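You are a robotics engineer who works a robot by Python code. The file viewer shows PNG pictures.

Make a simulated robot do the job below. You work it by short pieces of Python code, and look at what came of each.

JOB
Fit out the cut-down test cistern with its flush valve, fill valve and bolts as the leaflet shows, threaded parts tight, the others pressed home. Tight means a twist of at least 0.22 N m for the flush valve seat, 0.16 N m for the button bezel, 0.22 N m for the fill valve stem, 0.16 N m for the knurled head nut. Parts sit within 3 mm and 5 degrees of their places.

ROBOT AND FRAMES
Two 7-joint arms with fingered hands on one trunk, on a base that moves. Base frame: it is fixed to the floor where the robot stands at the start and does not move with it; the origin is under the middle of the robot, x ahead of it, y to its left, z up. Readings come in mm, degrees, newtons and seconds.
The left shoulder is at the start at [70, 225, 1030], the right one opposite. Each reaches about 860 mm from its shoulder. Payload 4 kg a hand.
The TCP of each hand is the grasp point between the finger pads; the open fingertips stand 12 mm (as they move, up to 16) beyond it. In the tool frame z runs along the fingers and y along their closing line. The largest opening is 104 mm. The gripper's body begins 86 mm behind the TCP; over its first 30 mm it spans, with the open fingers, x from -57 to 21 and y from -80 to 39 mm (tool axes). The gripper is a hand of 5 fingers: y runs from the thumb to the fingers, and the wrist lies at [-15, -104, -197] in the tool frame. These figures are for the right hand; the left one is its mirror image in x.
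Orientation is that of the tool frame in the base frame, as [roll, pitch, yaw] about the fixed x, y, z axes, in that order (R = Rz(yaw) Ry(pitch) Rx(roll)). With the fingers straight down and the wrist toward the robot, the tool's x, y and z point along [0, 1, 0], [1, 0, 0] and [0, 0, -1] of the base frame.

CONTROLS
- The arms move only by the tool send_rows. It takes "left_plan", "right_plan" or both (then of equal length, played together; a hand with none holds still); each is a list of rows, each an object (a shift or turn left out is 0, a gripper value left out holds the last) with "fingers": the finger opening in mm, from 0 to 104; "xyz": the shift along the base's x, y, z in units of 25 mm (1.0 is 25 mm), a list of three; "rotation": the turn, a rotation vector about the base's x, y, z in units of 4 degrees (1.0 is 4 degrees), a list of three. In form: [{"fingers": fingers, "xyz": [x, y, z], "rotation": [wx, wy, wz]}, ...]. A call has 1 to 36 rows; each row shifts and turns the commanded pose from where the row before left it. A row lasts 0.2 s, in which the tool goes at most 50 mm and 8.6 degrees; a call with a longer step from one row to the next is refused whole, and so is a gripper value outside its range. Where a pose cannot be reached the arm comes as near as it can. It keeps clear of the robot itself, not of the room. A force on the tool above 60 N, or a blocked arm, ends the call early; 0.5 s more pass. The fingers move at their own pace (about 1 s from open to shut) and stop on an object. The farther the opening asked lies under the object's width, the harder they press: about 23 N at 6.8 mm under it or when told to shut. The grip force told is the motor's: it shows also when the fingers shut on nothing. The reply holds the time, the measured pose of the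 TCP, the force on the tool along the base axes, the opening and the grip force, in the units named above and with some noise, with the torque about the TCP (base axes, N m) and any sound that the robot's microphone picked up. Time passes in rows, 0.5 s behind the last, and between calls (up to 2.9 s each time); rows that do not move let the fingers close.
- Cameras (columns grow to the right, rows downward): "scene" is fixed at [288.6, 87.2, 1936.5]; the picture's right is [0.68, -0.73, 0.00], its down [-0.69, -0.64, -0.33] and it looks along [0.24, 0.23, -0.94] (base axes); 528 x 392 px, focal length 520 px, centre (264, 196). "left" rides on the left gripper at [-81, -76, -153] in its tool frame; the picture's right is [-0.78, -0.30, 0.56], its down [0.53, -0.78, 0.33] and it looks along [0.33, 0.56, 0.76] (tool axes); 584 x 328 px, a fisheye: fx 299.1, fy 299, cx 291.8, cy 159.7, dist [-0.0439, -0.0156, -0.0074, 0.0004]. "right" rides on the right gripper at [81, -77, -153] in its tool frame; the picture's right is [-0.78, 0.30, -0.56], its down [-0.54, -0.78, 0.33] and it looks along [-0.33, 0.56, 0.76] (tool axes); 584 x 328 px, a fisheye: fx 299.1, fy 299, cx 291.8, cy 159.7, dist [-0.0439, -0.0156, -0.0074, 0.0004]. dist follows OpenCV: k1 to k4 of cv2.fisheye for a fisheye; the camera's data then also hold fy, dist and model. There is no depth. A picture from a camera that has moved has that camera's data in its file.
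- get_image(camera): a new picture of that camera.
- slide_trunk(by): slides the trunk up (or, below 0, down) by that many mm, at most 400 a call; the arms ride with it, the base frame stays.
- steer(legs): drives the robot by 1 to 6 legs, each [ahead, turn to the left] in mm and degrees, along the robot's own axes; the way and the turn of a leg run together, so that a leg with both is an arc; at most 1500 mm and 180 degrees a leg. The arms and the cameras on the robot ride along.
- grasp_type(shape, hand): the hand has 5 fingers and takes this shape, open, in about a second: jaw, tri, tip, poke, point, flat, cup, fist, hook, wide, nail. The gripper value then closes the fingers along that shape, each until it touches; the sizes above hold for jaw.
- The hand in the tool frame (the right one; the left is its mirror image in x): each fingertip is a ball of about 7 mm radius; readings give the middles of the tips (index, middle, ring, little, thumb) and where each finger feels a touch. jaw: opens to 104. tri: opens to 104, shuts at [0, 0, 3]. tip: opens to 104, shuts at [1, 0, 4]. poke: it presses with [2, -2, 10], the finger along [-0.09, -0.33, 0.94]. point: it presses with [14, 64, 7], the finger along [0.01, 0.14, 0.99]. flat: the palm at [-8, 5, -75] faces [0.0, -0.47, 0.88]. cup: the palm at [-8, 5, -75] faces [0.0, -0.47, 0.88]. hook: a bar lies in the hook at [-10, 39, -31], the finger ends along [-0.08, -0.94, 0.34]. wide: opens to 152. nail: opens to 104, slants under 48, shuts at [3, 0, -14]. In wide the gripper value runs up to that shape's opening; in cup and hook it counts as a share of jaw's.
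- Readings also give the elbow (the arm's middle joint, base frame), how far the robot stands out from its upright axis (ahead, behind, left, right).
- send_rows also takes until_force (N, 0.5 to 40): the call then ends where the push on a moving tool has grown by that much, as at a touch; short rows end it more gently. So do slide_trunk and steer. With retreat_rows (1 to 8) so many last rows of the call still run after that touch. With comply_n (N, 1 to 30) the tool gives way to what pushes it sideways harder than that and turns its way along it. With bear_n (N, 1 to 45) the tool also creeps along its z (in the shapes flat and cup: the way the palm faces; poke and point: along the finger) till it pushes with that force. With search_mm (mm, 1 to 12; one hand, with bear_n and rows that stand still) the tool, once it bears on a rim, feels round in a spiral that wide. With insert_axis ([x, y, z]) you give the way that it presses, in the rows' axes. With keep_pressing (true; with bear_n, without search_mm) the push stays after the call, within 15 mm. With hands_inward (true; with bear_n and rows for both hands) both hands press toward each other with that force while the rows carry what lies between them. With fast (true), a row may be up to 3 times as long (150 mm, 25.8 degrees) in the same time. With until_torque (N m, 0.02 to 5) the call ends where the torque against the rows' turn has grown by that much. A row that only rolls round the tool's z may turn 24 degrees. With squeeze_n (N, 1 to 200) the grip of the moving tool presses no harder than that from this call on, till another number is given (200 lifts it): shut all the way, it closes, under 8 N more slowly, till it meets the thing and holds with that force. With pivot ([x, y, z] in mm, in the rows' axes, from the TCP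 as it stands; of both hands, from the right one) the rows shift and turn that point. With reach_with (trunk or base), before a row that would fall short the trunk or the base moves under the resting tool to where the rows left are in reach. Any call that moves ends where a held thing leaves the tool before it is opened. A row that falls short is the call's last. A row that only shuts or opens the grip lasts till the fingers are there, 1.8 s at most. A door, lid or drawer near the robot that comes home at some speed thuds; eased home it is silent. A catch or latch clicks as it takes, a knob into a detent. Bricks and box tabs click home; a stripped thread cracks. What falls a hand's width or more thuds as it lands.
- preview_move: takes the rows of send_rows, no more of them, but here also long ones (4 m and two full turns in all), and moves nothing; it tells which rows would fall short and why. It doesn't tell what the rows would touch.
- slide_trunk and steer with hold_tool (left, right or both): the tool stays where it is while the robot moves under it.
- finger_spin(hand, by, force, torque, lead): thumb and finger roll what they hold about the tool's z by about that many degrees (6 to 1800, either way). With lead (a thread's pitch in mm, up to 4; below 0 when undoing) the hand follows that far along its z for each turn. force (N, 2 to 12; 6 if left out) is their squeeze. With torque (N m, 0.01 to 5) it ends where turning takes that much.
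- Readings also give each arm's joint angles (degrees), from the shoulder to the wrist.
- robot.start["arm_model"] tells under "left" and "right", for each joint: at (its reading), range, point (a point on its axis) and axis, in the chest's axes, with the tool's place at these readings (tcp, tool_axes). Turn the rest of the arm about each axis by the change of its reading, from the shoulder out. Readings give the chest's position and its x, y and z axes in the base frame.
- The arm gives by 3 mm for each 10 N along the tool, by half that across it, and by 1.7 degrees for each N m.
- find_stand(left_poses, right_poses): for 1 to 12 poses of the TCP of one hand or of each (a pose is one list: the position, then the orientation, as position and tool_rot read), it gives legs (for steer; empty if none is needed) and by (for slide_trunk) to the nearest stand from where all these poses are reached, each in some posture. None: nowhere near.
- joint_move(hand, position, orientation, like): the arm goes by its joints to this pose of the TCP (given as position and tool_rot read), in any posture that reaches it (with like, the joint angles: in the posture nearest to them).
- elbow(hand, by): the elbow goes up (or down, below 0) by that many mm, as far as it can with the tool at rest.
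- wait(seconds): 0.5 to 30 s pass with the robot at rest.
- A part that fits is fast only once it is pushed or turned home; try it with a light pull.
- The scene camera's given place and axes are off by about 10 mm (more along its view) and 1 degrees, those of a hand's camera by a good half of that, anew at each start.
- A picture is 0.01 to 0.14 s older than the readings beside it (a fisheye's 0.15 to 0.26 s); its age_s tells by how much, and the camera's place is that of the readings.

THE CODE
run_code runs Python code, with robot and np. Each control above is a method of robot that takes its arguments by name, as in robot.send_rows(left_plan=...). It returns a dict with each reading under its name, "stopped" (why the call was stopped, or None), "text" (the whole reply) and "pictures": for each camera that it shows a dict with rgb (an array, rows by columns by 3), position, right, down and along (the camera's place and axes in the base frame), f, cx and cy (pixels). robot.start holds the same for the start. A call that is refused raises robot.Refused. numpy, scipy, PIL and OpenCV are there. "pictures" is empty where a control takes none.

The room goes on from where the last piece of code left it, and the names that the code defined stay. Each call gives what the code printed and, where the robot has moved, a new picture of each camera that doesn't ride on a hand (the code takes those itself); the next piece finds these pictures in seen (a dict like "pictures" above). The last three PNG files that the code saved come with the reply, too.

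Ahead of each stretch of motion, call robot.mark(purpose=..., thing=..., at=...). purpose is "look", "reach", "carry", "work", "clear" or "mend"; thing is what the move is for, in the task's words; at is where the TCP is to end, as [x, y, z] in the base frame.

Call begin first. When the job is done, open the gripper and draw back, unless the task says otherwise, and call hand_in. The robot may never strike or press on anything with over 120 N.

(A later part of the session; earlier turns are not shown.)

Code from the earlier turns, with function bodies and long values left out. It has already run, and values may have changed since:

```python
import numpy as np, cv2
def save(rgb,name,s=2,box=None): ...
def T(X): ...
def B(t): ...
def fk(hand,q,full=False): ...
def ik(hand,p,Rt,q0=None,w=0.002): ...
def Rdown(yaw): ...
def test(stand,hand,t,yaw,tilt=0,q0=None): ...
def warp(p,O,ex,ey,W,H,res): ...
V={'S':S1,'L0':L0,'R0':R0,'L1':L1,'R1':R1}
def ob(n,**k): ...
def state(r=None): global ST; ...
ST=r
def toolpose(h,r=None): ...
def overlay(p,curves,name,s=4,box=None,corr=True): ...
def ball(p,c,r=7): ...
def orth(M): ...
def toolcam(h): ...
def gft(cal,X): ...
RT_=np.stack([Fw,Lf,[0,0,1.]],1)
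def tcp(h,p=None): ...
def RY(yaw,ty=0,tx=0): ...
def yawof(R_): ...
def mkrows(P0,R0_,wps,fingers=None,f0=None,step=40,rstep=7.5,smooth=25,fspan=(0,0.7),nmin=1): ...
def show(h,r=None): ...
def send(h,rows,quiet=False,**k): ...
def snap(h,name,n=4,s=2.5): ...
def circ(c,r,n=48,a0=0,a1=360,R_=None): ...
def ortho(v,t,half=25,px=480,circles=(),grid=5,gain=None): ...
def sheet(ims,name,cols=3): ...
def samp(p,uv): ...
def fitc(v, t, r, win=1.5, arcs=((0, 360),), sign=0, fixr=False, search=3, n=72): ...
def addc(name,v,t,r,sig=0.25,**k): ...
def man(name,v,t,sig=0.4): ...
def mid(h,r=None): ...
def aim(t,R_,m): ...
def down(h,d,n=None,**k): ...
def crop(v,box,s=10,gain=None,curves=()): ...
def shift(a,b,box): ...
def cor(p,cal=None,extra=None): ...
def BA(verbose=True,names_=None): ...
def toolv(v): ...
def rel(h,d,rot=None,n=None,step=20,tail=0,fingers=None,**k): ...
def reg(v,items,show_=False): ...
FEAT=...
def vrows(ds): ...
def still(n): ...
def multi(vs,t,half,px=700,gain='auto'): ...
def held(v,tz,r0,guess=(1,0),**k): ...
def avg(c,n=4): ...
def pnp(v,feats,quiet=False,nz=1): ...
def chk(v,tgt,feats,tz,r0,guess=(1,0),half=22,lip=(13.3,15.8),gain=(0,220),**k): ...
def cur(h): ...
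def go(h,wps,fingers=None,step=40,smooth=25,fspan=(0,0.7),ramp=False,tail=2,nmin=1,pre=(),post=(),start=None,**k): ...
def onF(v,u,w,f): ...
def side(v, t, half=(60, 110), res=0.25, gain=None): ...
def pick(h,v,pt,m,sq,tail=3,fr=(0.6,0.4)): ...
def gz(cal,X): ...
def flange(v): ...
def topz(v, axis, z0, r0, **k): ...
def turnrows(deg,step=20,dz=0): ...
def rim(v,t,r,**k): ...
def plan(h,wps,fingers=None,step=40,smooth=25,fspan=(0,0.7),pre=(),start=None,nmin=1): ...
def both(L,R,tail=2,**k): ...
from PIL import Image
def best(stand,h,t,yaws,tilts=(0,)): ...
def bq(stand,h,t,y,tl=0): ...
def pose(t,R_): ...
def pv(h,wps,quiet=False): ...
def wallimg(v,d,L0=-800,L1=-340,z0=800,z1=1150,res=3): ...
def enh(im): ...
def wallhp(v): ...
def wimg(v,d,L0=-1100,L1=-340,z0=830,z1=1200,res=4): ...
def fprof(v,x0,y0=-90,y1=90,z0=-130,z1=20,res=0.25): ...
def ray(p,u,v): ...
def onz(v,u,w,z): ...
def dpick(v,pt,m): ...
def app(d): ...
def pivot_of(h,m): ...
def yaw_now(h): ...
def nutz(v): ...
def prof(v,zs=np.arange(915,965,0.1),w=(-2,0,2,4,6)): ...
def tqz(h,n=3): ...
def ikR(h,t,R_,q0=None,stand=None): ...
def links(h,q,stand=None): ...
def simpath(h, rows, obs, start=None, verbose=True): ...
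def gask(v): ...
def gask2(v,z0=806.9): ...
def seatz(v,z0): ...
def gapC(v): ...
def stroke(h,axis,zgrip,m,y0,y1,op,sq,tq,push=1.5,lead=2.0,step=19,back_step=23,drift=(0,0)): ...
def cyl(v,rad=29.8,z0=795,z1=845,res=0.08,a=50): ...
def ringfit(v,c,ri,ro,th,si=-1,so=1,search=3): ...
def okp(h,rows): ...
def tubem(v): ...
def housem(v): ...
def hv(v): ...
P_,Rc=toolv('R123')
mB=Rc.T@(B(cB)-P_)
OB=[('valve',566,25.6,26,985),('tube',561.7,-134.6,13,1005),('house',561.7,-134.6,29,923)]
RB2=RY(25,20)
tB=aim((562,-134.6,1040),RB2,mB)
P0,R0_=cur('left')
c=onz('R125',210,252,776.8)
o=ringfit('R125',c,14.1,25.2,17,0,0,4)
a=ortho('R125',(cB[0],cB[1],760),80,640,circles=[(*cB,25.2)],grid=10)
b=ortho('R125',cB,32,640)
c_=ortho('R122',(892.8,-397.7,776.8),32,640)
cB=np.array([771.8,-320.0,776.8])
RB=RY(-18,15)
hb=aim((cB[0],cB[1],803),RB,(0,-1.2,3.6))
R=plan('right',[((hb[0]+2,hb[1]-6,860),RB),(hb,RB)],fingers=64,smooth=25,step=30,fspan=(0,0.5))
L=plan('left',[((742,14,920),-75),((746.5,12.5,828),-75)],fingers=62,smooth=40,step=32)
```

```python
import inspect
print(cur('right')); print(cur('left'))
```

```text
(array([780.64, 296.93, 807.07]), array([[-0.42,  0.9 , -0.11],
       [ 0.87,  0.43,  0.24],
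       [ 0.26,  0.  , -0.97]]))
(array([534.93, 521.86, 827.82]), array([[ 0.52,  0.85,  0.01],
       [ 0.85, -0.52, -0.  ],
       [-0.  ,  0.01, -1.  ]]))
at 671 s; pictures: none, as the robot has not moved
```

```python
print(cB)
o=ringfit('R126',cB,14.1,25.2,17,0,0,3)
print(o.mean(0))
save(V['R126']['rgb'],'right.png',2.5)
save(V['L65']['rgb'],'left.png',2.5)
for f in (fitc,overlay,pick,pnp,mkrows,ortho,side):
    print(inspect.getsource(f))
```

```text
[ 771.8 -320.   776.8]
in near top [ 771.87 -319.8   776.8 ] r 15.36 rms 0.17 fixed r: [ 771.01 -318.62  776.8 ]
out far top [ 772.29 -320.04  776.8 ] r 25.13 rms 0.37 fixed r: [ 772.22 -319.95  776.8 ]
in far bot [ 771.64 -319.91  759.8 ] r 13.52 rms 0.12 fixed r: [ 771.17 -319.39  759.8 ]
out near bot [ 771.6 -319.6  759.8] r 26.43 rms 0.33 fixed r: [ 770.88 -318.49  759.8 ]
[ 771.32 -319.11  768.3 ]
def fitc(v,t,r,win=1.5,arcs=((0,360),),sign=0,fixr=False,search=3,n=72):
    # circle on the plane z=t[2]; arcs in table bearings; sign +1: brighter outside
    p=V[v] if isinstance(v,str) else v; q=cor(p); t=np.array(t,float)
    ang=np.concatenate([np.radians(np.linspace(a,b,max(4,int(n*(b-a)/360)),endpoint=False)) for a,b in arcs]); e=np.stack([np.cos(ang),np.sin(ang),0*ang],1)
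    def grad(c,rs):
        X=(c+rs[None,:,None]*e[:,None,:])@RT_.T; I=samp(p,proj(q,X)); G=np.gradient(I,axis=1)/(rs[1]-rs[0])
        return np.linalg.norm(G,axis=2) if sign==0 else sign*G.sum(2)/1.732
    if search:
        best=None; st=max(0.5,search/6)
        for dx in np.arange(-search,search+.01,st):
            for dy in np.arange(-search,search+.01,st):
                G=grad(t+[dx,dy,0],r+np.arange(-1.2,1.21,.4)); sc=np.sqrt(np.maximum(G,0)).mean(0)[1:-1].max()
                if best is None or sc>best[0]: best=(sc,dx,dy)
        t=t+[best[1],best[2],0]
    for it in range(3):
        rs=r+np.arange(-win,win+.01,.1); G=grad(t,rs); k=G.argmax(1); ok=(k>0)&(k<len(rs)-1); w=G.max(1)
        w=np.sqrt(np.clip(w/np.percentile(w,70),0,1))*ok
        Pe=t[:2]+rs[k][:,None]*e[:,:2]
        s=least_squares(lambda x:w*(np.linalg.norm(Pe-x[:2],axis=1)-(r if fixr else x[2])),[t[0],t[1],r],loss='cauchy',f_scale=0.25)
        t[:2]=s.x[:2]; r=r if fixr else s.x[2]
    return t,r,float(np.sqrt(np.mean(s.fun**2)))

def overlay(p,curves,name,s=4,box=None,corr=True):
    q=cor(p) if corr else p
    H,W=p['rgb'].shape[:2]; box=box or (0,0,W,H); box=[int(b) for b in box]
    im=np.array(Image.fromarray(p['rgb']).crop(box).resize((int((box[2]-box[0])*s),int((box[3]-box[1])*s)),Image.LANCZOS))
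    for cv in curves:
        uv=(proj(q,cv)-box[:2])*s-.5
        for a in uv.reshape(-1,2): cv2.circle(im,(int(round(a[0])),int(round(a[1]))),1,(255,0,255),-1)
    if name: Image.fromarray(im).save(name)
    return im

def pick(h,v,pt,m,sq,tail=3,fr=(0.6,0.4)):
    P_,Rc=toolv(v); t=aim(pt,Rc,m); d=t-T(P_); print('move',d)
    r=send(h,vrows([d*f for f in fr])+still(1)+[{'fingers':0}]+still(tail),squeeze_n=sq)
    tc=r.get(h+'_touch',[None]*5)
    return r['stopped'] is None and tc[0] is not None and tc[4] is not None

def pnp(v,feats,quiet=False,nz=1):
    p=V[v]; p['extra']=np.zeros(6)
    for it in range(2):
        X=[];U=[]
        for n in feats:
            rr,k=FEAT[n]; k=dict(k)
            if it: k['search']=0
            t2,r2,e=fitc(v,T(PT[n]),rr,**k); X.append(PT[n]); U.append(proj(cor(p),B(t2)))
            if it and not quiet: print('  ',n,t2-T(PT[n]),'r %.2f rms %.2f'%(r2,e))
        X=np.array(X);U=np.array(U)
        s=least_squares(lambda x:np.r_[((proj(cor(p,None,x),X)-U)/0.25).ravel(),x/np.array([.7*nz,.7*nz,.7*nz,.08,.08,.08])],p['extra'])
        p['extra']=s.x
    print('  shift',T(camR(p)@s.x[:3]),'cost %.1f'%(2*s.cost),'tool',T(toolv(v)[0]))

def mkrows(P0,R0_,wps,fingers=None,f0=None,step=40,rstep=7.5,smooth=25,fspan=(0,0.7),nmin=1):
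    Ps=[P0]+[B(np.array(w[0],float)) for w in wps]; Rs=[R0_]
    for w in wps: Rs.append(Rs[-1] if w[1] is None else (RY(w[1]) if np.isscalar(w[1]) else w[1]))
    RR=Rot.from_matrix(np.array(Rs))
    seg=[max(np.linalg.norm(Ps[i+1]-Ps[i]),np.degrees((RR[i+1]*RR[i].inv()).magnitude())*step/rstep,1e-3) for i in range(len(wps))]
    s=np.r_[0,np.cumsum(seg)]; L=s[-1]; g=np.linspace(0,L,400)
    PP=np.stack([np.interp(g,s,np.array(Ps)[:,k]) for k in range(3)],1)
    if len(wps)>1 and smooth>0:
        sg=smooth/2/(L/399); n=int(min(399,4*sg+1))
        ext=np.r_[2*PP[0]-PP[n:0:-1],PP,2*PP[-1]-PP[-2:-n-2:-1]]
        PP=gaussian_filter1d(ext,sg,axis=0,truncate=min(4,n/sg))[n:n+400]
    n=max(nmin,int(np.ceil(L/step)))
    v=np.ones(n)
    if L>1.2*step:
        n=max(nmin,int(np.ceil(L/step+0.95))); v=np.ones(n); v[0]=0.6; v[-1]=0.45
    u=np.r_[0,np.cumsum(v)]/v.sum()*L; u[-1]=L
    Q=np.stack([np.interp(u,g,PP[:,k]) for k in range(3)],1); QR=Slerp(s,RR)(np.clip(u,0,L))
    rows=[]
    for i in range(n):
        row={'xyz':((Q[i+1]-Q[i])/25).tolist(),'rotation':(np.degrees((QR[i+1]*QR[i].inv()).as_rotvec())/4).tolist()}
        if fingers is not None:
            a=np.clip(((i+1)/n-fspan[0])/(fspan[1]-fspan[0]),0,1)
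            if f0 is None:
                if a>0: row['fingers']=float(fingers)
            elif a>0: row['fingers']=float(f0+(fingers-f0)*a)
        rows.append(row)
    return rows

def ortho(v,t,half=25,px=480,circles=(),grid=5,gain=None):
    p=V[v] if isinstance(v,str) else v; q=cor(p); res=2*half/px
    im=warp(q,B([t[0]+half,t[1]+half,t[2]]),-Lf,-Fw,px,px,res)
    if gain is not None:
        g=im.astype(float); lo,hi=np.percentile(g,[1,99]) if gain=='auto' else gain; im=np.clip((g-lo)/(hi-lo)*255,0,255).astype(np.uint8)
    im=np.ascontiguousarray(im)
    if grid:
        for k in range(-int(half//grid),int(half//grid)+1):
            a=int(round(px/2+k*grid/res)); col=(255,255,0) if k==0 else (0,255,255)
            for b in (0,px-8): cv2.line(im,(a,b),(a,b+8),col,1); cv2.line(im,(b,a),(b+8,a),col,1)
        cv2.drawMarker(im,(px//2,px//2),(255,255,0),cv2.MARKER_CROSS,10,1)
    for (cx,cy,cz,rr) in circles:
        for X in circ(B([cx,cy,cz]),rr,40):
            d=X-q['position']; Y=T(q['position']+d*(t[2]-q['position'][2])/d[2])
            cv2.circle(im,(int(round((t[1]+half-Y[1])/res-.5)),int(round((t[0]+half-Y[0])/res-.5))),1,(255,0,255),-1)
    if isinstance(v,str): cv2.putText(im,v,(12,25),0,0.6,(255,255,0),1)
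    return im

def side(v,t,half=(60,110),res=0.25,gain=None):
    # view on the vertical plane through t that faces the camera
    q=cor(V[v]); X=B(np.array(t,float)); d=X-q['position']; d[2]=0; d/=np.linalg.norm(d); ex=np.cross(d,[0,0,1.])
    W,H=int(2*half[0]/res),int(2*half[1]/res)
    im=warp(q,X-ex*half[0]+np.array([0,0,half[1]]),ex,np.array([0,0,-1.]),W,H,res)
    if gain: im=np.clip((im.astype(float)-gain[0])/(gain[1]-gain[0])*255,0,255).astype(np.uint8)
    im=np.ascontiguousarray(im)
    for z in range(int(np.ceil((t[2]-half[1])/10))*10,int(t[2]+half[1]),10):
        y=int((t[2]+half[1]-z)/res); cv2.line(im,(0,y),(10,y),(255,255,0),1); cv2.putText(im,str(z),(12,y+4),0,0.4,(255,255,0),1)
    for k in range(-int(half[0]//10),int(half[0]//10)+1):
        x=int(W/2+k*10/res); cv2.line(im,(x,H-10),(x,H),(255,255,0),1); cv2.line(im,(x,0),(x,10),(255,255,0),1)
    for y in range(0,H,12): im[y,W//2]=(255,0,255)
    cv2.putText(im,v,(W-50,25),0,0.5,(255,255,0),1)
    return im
at 671 s; pictures: right.png, left.png
```

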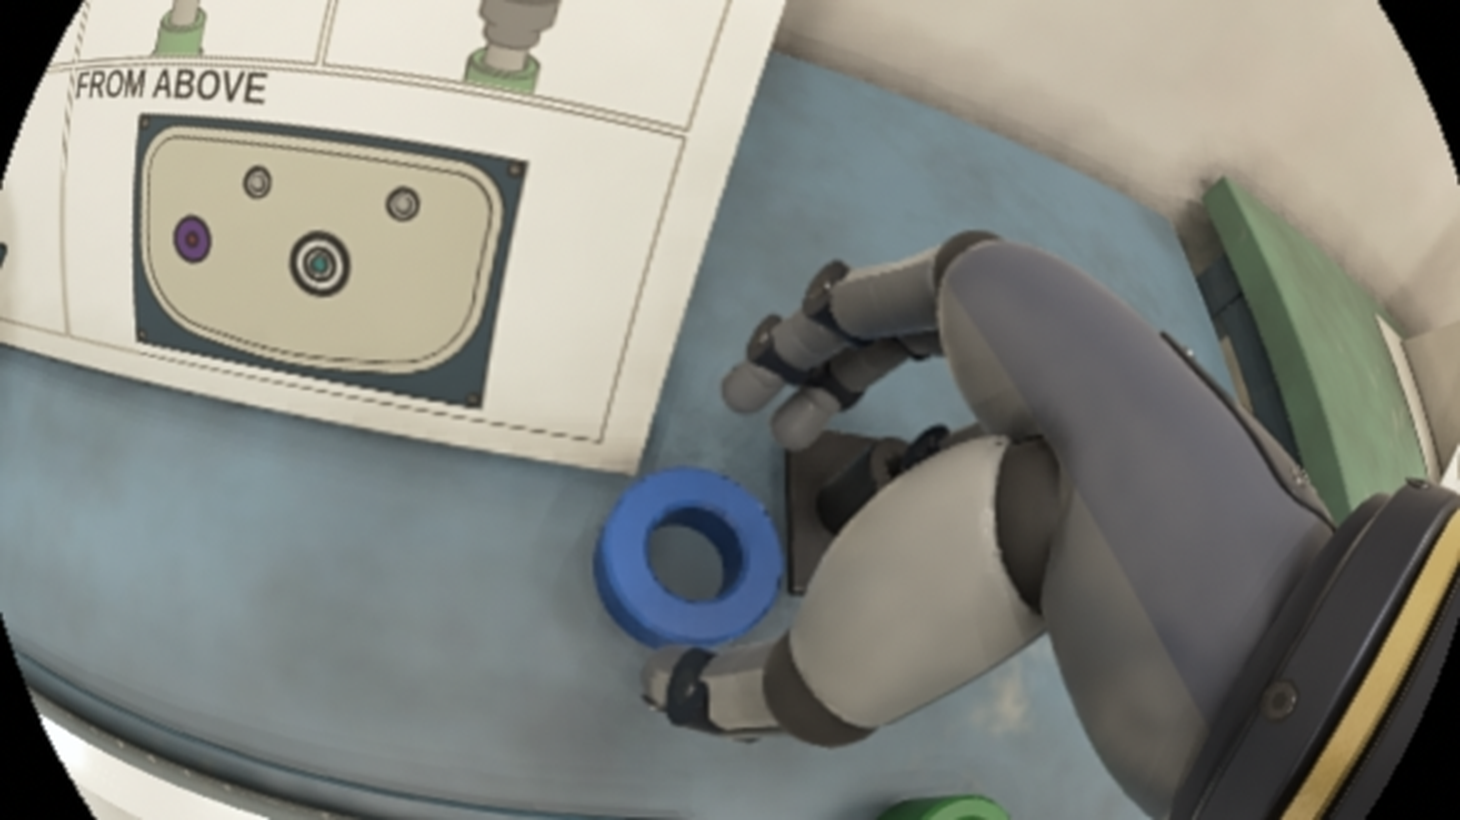

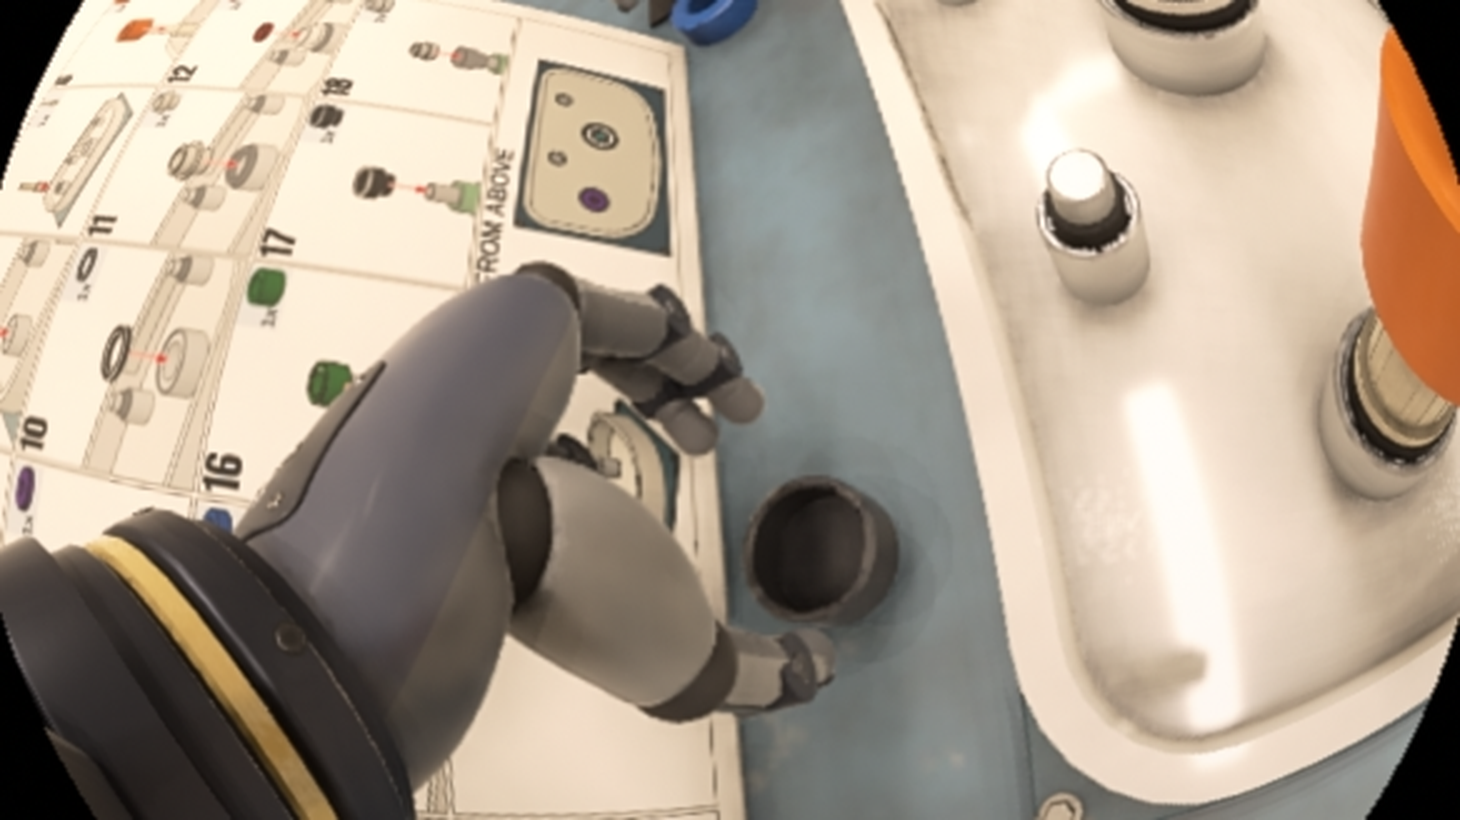

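```python
cB=np.array([771.8,-319.85,776.8])
P_,Rc=toolv('R126'); print(T(P_), yawof(Rc))
tips=V['R126']['tips']; print(tips)
Pm,Rm=toolpose('right',ST)
tl=[(Rm.T@(np.array(t)-Pm)) for t in ST['right_fingertips']]
print(np.round(tl,1))
for zt in (770.0,):
    t=aim((cB[0],cB[1],zt),Rc,(0,-1.2,3.6)); print('tcp',t,'shift',t-T(P_))
    for n,x in zip('imrlt',tl): print(n,np.round(t+RT_.T@Rc@x,1))
im=ortho('R126',cB,half=60,px=720,circles=[(*cB,25.2),(*cB,14.1)],grid=10)
im2=ortho('R126',(cB[0],cB[1],759.5),half=60,px=720,circles=[(cB[0],cB[1],759.5,25.2)],grid=10)
sheet([im,im2],'a.png',2)
```

```text
[ 770.13 -320.38  807.34] -17.743885703192316
[[  8.4  39.2   3.9]
 [ -8.5  39.    4. ]
 [-24.7  -7.3 -54.8]
 [-36.6  -8.7 -61.8]
 [  0.  -39.7   2.2]]
[[-111.5 -811.7  798.7]
 [-104.6 -827.   800.4]
 [-153.5 -861.8  848. ]
 [-151.6 -873.2  855.7]
 [-177.1 -853.3  782.6]]
tcp [ 772.64 -321.11  773.48] shift [  2.52  -0.73 -33.87]
i [ 33.3  21.8 -29.6]
m [ 20.8  33.2 -29.5]
r [-22.7  10.7 -88.4]
l [-32.3  17.8 -95.4]
t [-26.9 -29.9 -31.4]
at 671 s; pictures: a.png
```

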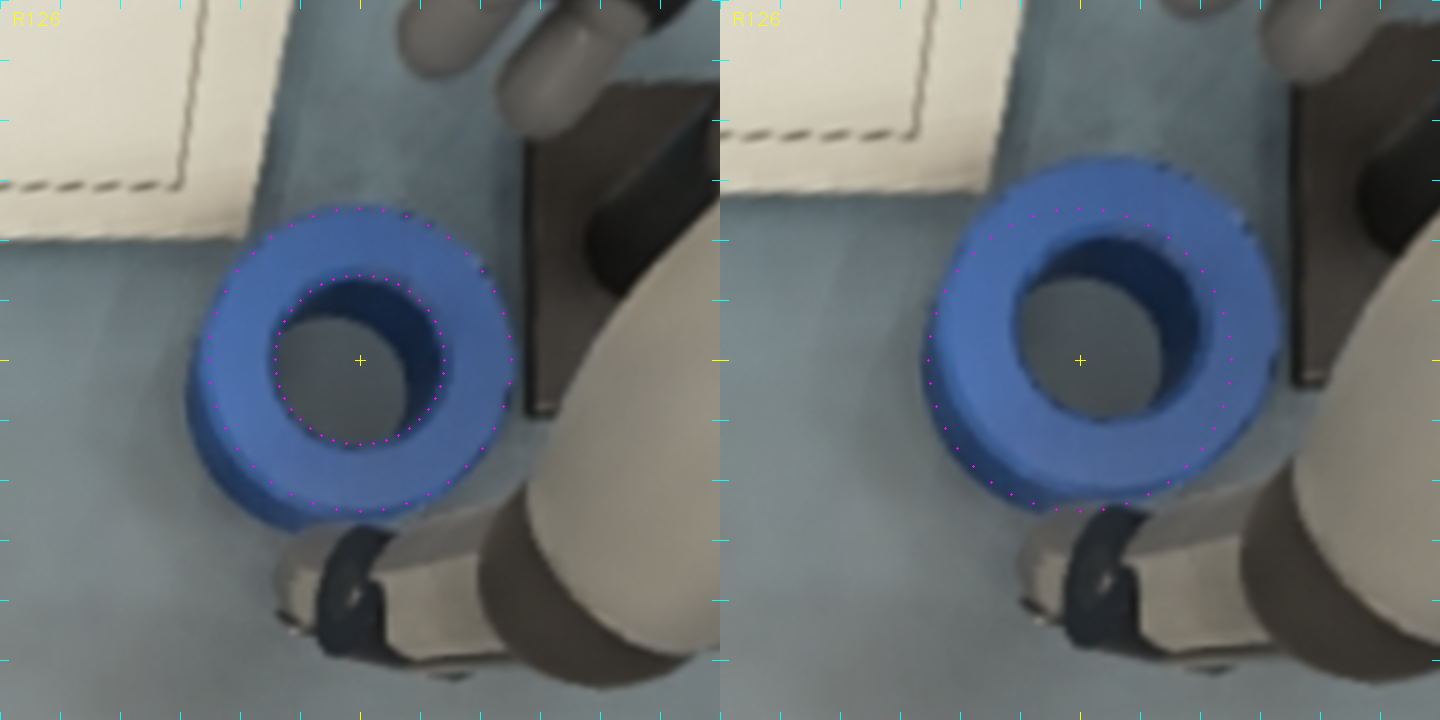

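```python
t=aim((cB[0],cB[1],770.0),Rc,(0,-1.2,3.6)); print('tcp',t,'shift',t-T(P_))
for n,x in zip('imrlt',ST['right_fingertips']): print(n,np.round(t+RT_.T@Rc@np.array(x),1))
print(RT_.T@Rc)
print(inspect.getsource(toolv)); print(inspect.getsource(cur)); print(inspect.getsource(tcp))
```

```text
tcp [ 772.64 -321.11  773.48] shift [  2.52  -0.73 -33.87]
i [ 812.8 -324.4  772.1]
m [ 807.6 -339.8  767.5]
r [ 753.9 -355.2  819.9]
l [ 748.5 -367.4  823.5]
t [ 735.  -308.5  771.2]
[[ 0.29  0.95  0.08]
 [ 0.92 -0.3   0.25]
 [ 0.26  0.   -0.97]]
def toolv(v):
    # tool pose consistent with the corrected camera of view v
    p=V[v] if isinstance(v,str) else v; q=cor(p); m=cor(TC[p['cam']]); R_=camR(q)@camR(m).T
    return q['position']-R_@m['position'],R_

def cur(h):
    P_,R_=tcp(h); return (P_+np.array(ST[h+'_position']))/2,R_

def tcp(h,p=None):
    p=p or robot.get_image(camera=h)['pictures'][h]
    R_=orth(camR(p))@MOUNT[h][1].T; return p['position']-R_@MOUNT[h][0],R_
at 671 s; pictures: none, as the robot has not moved
```

```python
robot.mark(purpose='mend',thing='blue ring (picked up again after it slipped)',at=list(B(t)))
d=t-T(P_); d[2]-=0.3
r=send('right',vrows([[d[0],d[1],-14],[0,0,-13],[0,0,d[2]+27]])+still(2),until_force=4)
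snap('right','R127')
print(T(toolv('R127')[0]))
```

```text
right T [ 773.59 -321.11  778.41] yaw -17.7 z-axis [ 4.7 14.1] F [-0.23  0.77  1.2 ] Tq [-0.01, -0.0, 0.0] open 64.1 grip 0.0 stopped stopped in row 4 (right hand): the force on the tool changed by as much as was asked; the commanded pose now lies on the row's line, as far along as the tool got
   tips [8.4, 39.2, 3.9] [0.0, -39.7, 2.2] q [ 64  40 -92  89  31 -49  92] {'right_touch': [None, None, [-32.1, 29.7, -29.7], None, None], "right joints allow a turn about the tool's z of": [120.0, -40.0], 'stopped in row 4 (right hand)': "the force on the tool changed by as much as was asked; the commanded pose now lies on the row's line, as far along as the tool got"}
[ 773.59 -321.11  778.41]
at 673 s; pictures: scene, right.png
```

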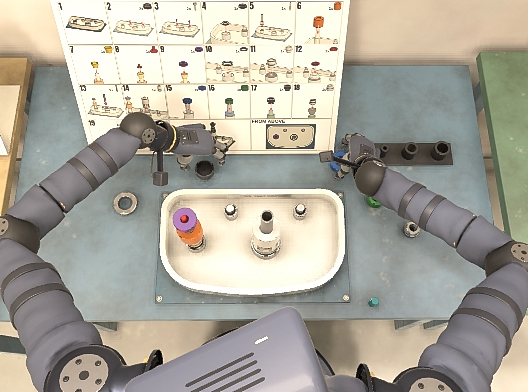

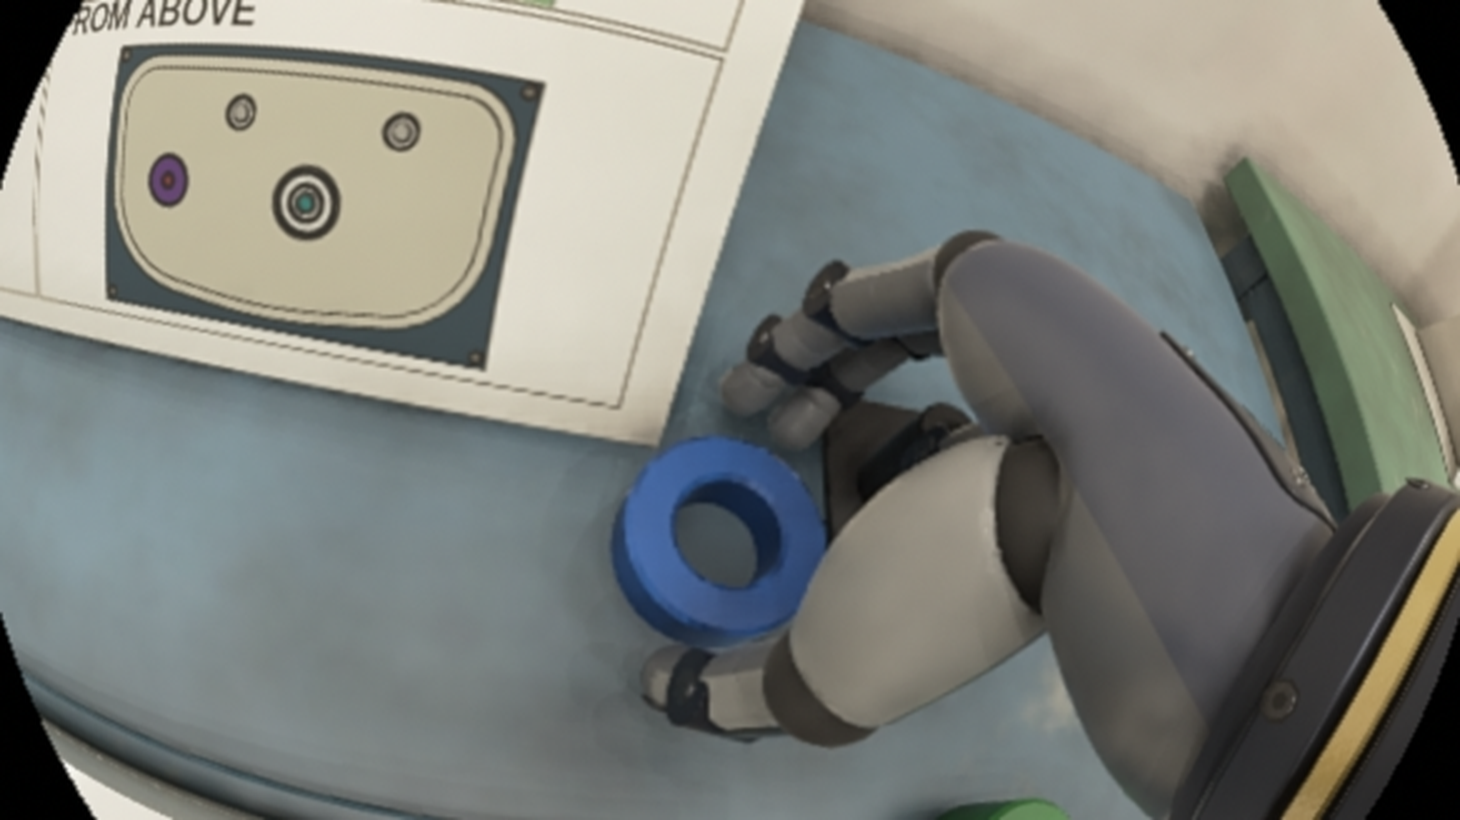

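```python
o=ringfit('R127',cB,14.1,25.2,17,0,0,2)
RB=RY(-23,8)
t=aim((cB[0],cB[1],768.9),RB,(0,-1.2,3.6)); print(t)
for n,x in zip('imrlt',ST['right_fingertips']): print(n,np.round(t+RT_.T@RB@np.array(x),1))
P_,Rc=toolv('R127')
rows=plan('right',[(t+[0,0,6.5],RB)],start=(P_,Rc),nmin=2)+vrows([[0,0,-4],[0,0,-2.5]])
print(len(rows))
robot.mark(purpose='mend',thing='blue ring (picked up again after it slipped)',at=list(B(t)))
r=send('right',rows+still(2),until_force=4)
snap('right','R128')
print(T(toolv('R128')[0]))
```

```text
in near top [ 771.93 -320.12  776.8 ] r 15.20 rms 0.09 fixed r: [ 771.3  -319.04  776.8 ]
out far top [ 772.1 -321.   776.8] r 24.89 rms 0.48 fixed r: [ 771.7  -320.81  776.8 ]
in far bot [ 771.26 -319.68  759.8 ] r 14.13 rms 0.15 fixed r: [ 771.3  -319.69  759.8 ]
out near bot [ 771.42 -319.78  759.8 ] r 25.88 rms 0.27 fixed r: [ 770.93 -319.21  759.8 ]
[ 772.71 -320.78  772.46]
i [ 812.3 -327.9  769.8]
m [ 805.5 -343.3  767.3]
r [ 754.1 -348.3  824.3]
l [ 747.2 -358.7  828.6]
t [ 736.3 -305.   770.3]
4
right T [ 773.38 -319.6   773.42] yaw -23.2 z-axis [3.2 7.5] F [ 0.5  -0.06  1.7 ] Tq [-0.02, -0.05, 0.0] open 64.8 grip 0.0 stopped None
   tips [8.4, 39.2, 3.9] [0.0, -39.7, 2.2] q [ 65  36 -93  87  30 -60  94] {'left_mean force': [-0.03, 0.34, -0.36], 'right_mean force': [-0.11, -0.04, 1.15], 'right_touch': [None, [-13.8, 39.1, 11.4], None, None, None], "right joints allow a turn about the tool's z of": [110.0, -50.0]}
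[ 773.38 -319.6   773.42]
at 674 s; pictures: scene, right.png
```

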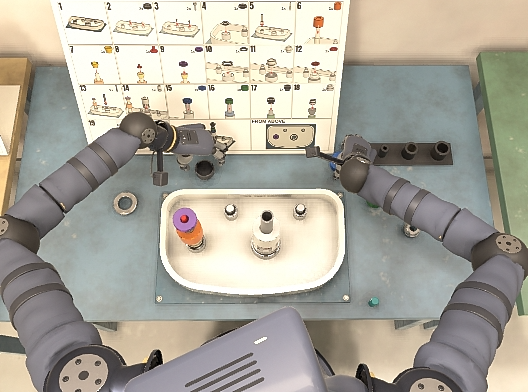

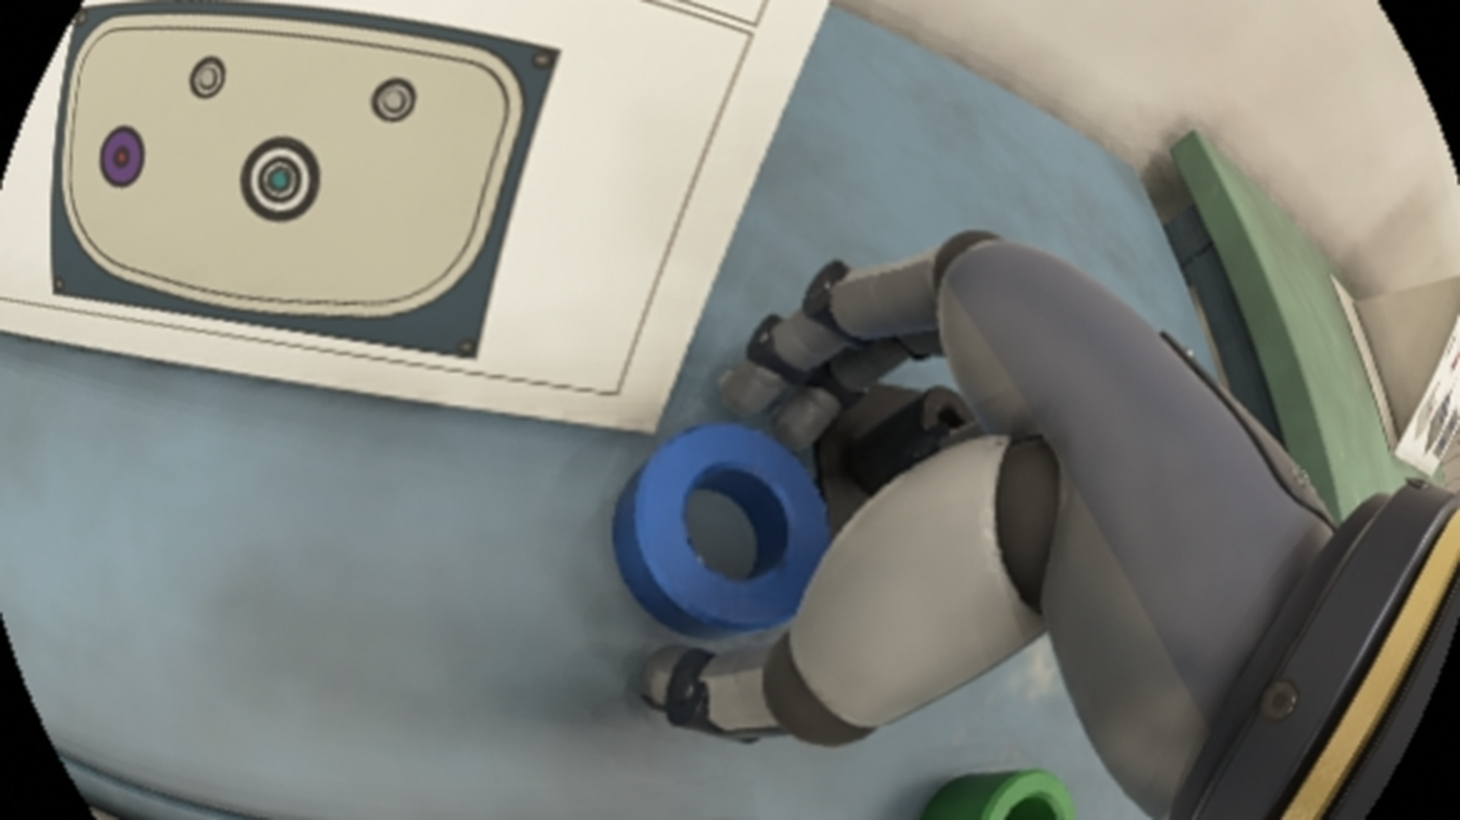

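```python
r=send('right',[{'fingers':0}]+still(3),squeeze_n=11)
snap('right','R129')
print(ST['right_fingertips'])
P_,Rc=toolv('R129'); print(T(P_))
for n,x in zip('imrlt',ST['right_fingertips']): print(n,np.round(T(P_)+RT_.T@Rc@np.array(x),1))
o=ringfit('R129',cB,14.1,25.2,17,0,0,2)
```

```text
right T [ 773.17 -320.18  773.14] yaw -23.0 z-axis [3.2 7.5] F [-0.37  0.48  1.1 ] Tq [-0.02, -0.01, -0.01] open 43.4 grip 10.5 stopped None
   tips [8.9, 27.2, 4.2] [0.5, -30.8, 2.3] q [ 65  36 -93  87  30 -60  94] {'left_mean force': [-0.1, -0.11, 0.04], 'right_mean force': [0.25, -0.01, 1.77], 'right_touch': [[8.1, 23.0, 3.4], [-8.4, 23.2, 4.4], None, None, [0.8, -26.5, 2.6]], "right joints allow a turn about the tool's z of": [110.0, -50.0]}
[[8.9, 27.2, 4.2], [-9.2, 26.8, 2.7], [-24.0, -6.9, -61.1], [-36.3, -8.5, -66.9], [0.5, -30.8, 2.3]]
[ 773.17 -320.18  773.14]
i [ 801.9 -322.2  770.2]
m [ 794.4 -338.7  769.1]
r [ 754.1 -347.4  830.2]
l [ 747.6 -358.7  834.2]
t [ 745.1 -307.4  771. ]
in near top [ 773.41 -319.69  776.8 ] r 15.31 rms 0.36 fixed r: [ 772.63 -318.62  776.8 ]
out far top [ 773.35 -319.34  776.8 ] r 25.55 rms 0.36 fixed r: [ 773.67 -319.6   776.8 ]
in far bot [ 772.89 -319.08  759.8 ] r 13.82 rms 0.15 fixed r: [ 772.71 -318.77  759.8 ]
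out near bot [ 772.88 -318.66  759.8 ] r 25.85 rms 0.08 fixed r: [ 772.68 -317.99  759.8 ]
at 676 s; pictures: scene, right.png
```

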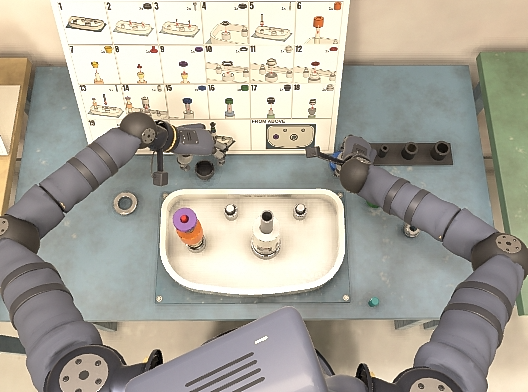

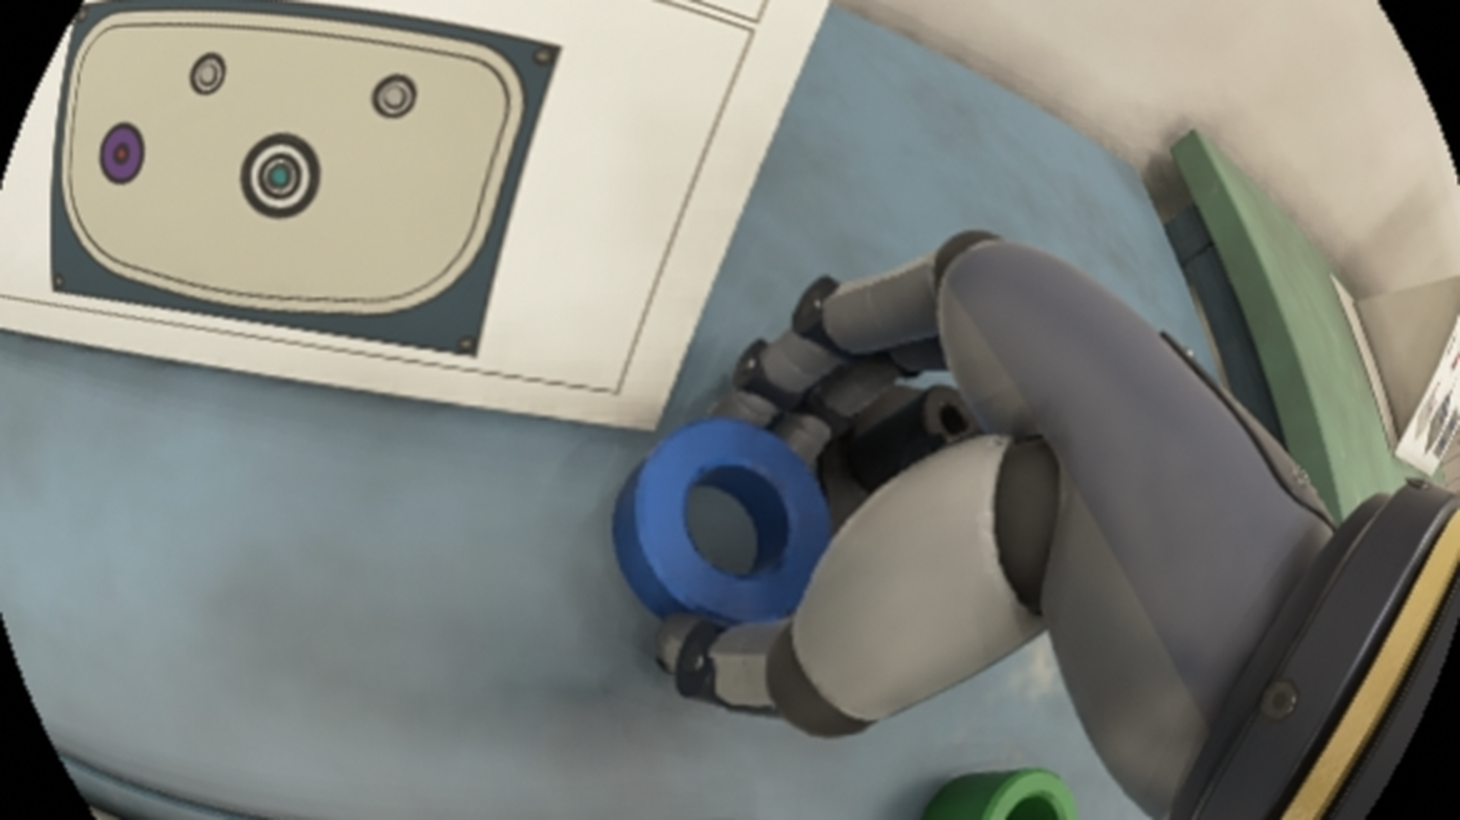

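```python
P_,Rc=toolv('R129')
cmid=np.array([773.2,-319.2,768.3]); mB=Rc.T@(B(cmid)-P_); aB=Rc.T@np.array([0,0,1.]); print('ring mid in tool',mB,'axis',aB)
robot.mark(purpose='carry',thing='blue ring',at=list(B(np.array([561.7,-134.8,1032]))))
r=send('right',vrows([[-1,0,5],[-3,0,10],[-4,1,15],[-4,2,15]])+still(2))
print(ST['right_fingertips'])
snap('right','R130')
print(OB)
```

```text
ring mid in tool [ 0.22 -0.35  4.92] axis [ 0.14 -0.   -0.99]
right T [ 761.5  -317.07  819.19] yaw -23.0 z-axis [3.1 7.5] F [ 0.72 -0.55 -1.  ] Tq [0.02, -0.02, -0.03] open 42.9 grip 10.7 stopped None
   tips [8.9, 27.2, 4.2] [0.5, -30.8, 2.3] q [ 69  39 -92  95  34 -66  94] {'left_mean force': [-0.26, 0.05, -0.32], 'right_mean force': [-0.32, -0.35, -0.11], 'right_touch': [[8.4, 22.4, 4.5], [-6.5, 22.2, 4.8], None, None, [1.0, -26.0, 2.7]], "right joints allow a turn about the tool's z of": [130.0, -50.0]}
[[8.9, 27.2, 4.2], [-9.2, 26.8, 2.7], [-24.9, -5.2, -65.5], [-37.6, -3.8, -71.1], [0.5, -30.8, 2.3]]
[('valve', 566, 25.6, 26, 985), ('tube', 561.7, -134.6, 13, 1005), ('house', 561.7, -134.6, 29, 923)]
at 677 s; pictures: scene, right.png
```

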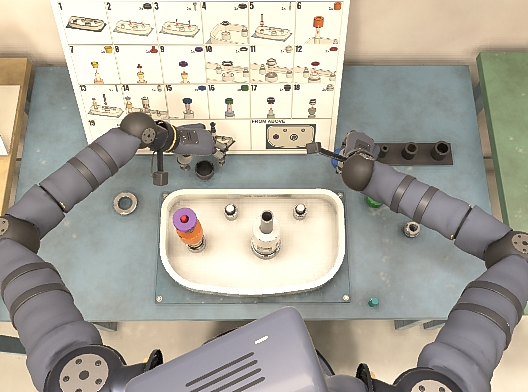

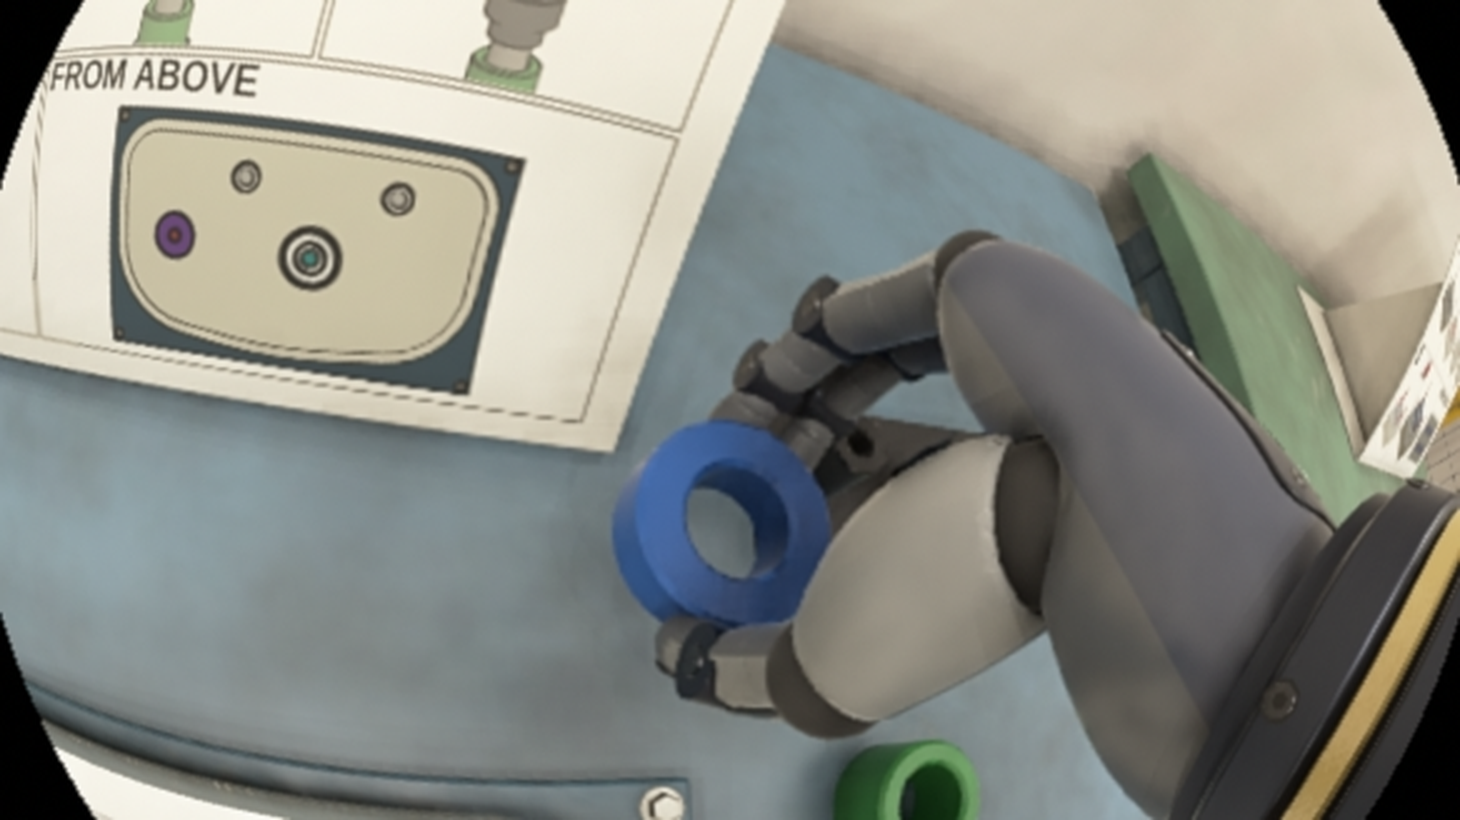

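```python
RBp=RY(25,8)
tB=aim((561.7+30,-134.8-14,1004.5+8.5+20),RBp,mB)
rows=plan('right',[((700,-270,950),RY(-5,8)),((635,-195,1035),RY(15,8)),(tB,RBp)],step=30,smooth=50)
print(len(rows)); simpath('right',rows,OB)
if okp('right',rows):
    r=send('right',rows+still(2))
    print(ST['right_fingertips'])
    snap('right','R131')
```

```text
13
{('ik', 'err'): 0}
right ok end mid tips [ 589.72 -149.94 1033.75]
right T [ 589.9  -147.75 1037.51] yaw 24.9 z-axis [-3.1  7. ] F [-0.43  0.13 -0.4 ] Tq [-0.02, -0.02, -0.03] open 43.0 grip 11.2 stopped None
   tips [7.9, 26.9, 3.6] [1.2, -31.4, 2.6] q [ 90  36 -82 129  64 -74  69] {'left_mean force': [0.09, 0.04, 0.02], 'right_mean force': [-0.16, 0.48, 0.03], 'right_touch': [[7.5, 23.3, 4.4], [-5.6, 21.8, 3.7], None, None, [1.6, -26.6, 3.4]], "right joints allow a turn about the tool's z of": [150.0, -220.0]}
[[7.9, 26.9, 3.6], [-9.2, 26.8, 2.7], [-24.9, -5.2, -65.5], [-37.6, -3.8, -71.1], [1.2, -31.4, 2.6]]
at 681 s; pictures: scene, right.png
```

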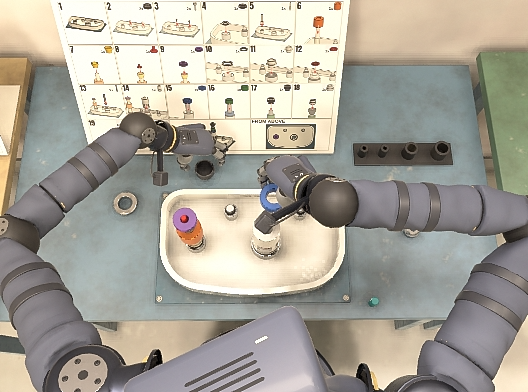

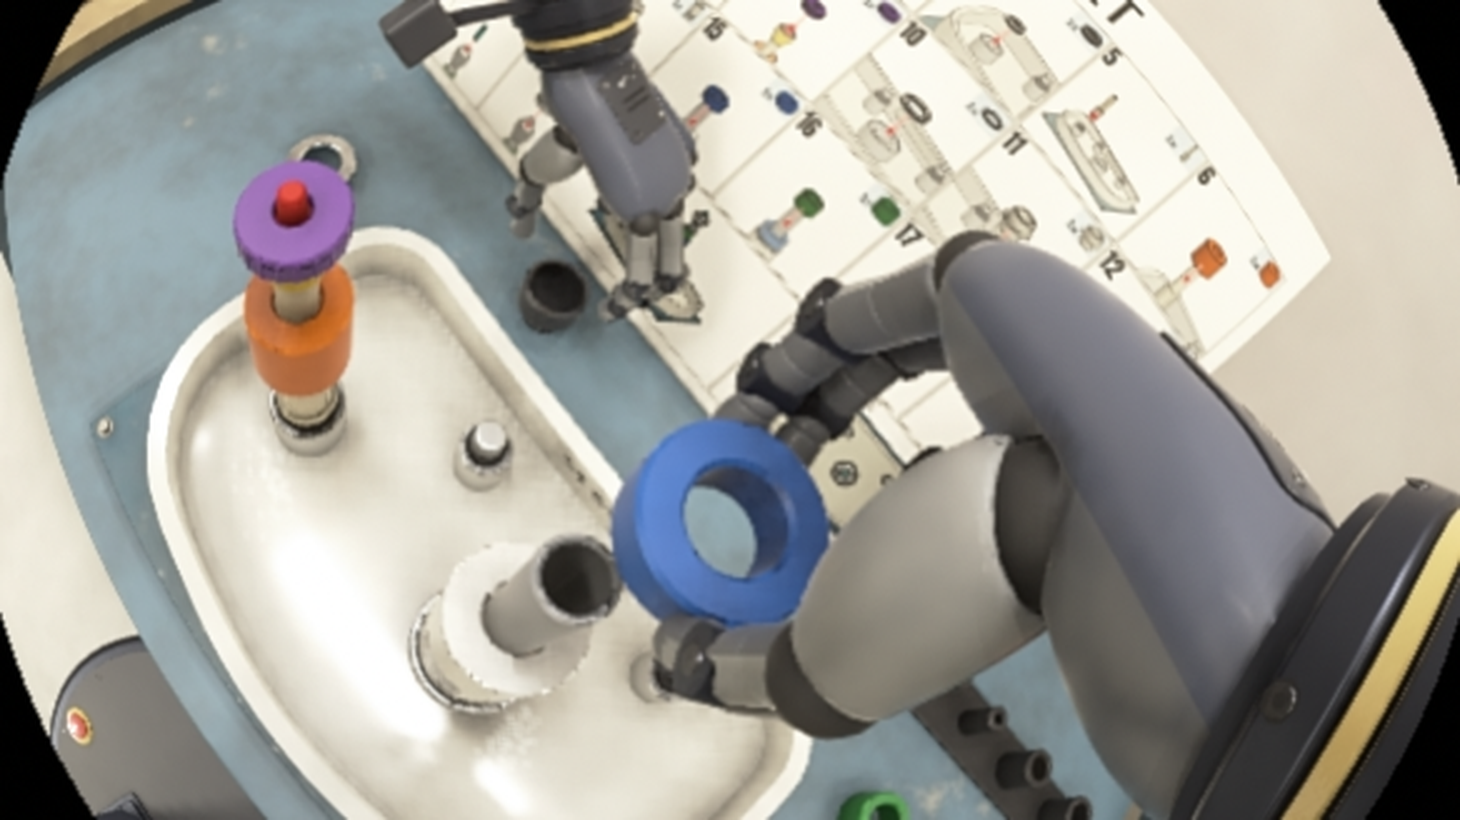

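```python
v='R131'
print(FEAT.keys())
try:
    P0=toolv(v)[0].copy()
    tt,r2,e=fitc(v,(561.7,-134.8,1004.5),9.8,sign=1,search=3); print('tube bore',tt,r2,e)
    tt2,r2,e=fitc(v,(561.7,-134.8,1004.5),12.4,sign=0,search=2,arcs=((-150,-60),(60,110))); print('tube out',tt2,r2,e)
except Exception as ex: print(ex)
P_,Rc=toolv(v); cm=T(P_+Rc@mB); print('pred ring mid',cm)
o=ringfit(v,cm+[0,0,8.5],14.1,25.2,17,0,0,1.5)
im=ortho(v,tt,half=25,px=600,circles=[(*tt,9.8),(*tt,12.4)])
im2=ortho(v,cm+[0,0,8.5],half=35,px=600,circles=[(cm[0],cm[1],cm[2]+8.5,25.2),(cm[0],cm[1],cm[2]+8.5,15.3),(cm[0],cm[1],cm[2]-8.5,13.9)])
sheet([im,im2],'a.png',2)
Image.fromarray(crop(v,(270,0,400,110),9)).save('b.png')
```

```text
dict_keys(['b1', 'b2', 'bossC', 'bossL', 'wash3', 'orange', 'green', 'w2', 'h2', 'h1', 'yellow', 'red', 'b2top', 'bezel', 'house', 'b1top', 'blue'])
tube bore [ 560.74 -134.01 1004.5 ] 9.912948488495568 0.3604149972861985
tube out [ 562.59 -135.16 1004.5 ] 11.057693826160648 0.36836031553830684
pred ring mid [ 589.22 -147.1  1032.66]
in near top [ 588.38 -147.18 1041.16] r 13.89 rms 0.26 fixed r: [ 588.6  -147.15 1041.16]
out far top [ 591.53 -146.58 1041.16] r 23.22 rms 0.43 fixed r: [ 589.32 -146.88 1041.16]
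in far bot [ 588.37 -147.18 1024.16] r 13.89 rms 0.18 fixed r: [ 588.15 -147.08 1024.16]
out near bot [ 587.4  -146.66 1024.16] r 25.18 rms 0.28 fixed r: [ 587.38 -146.64 1024.16]
at 681 s; pictures: a.png, b.png
```

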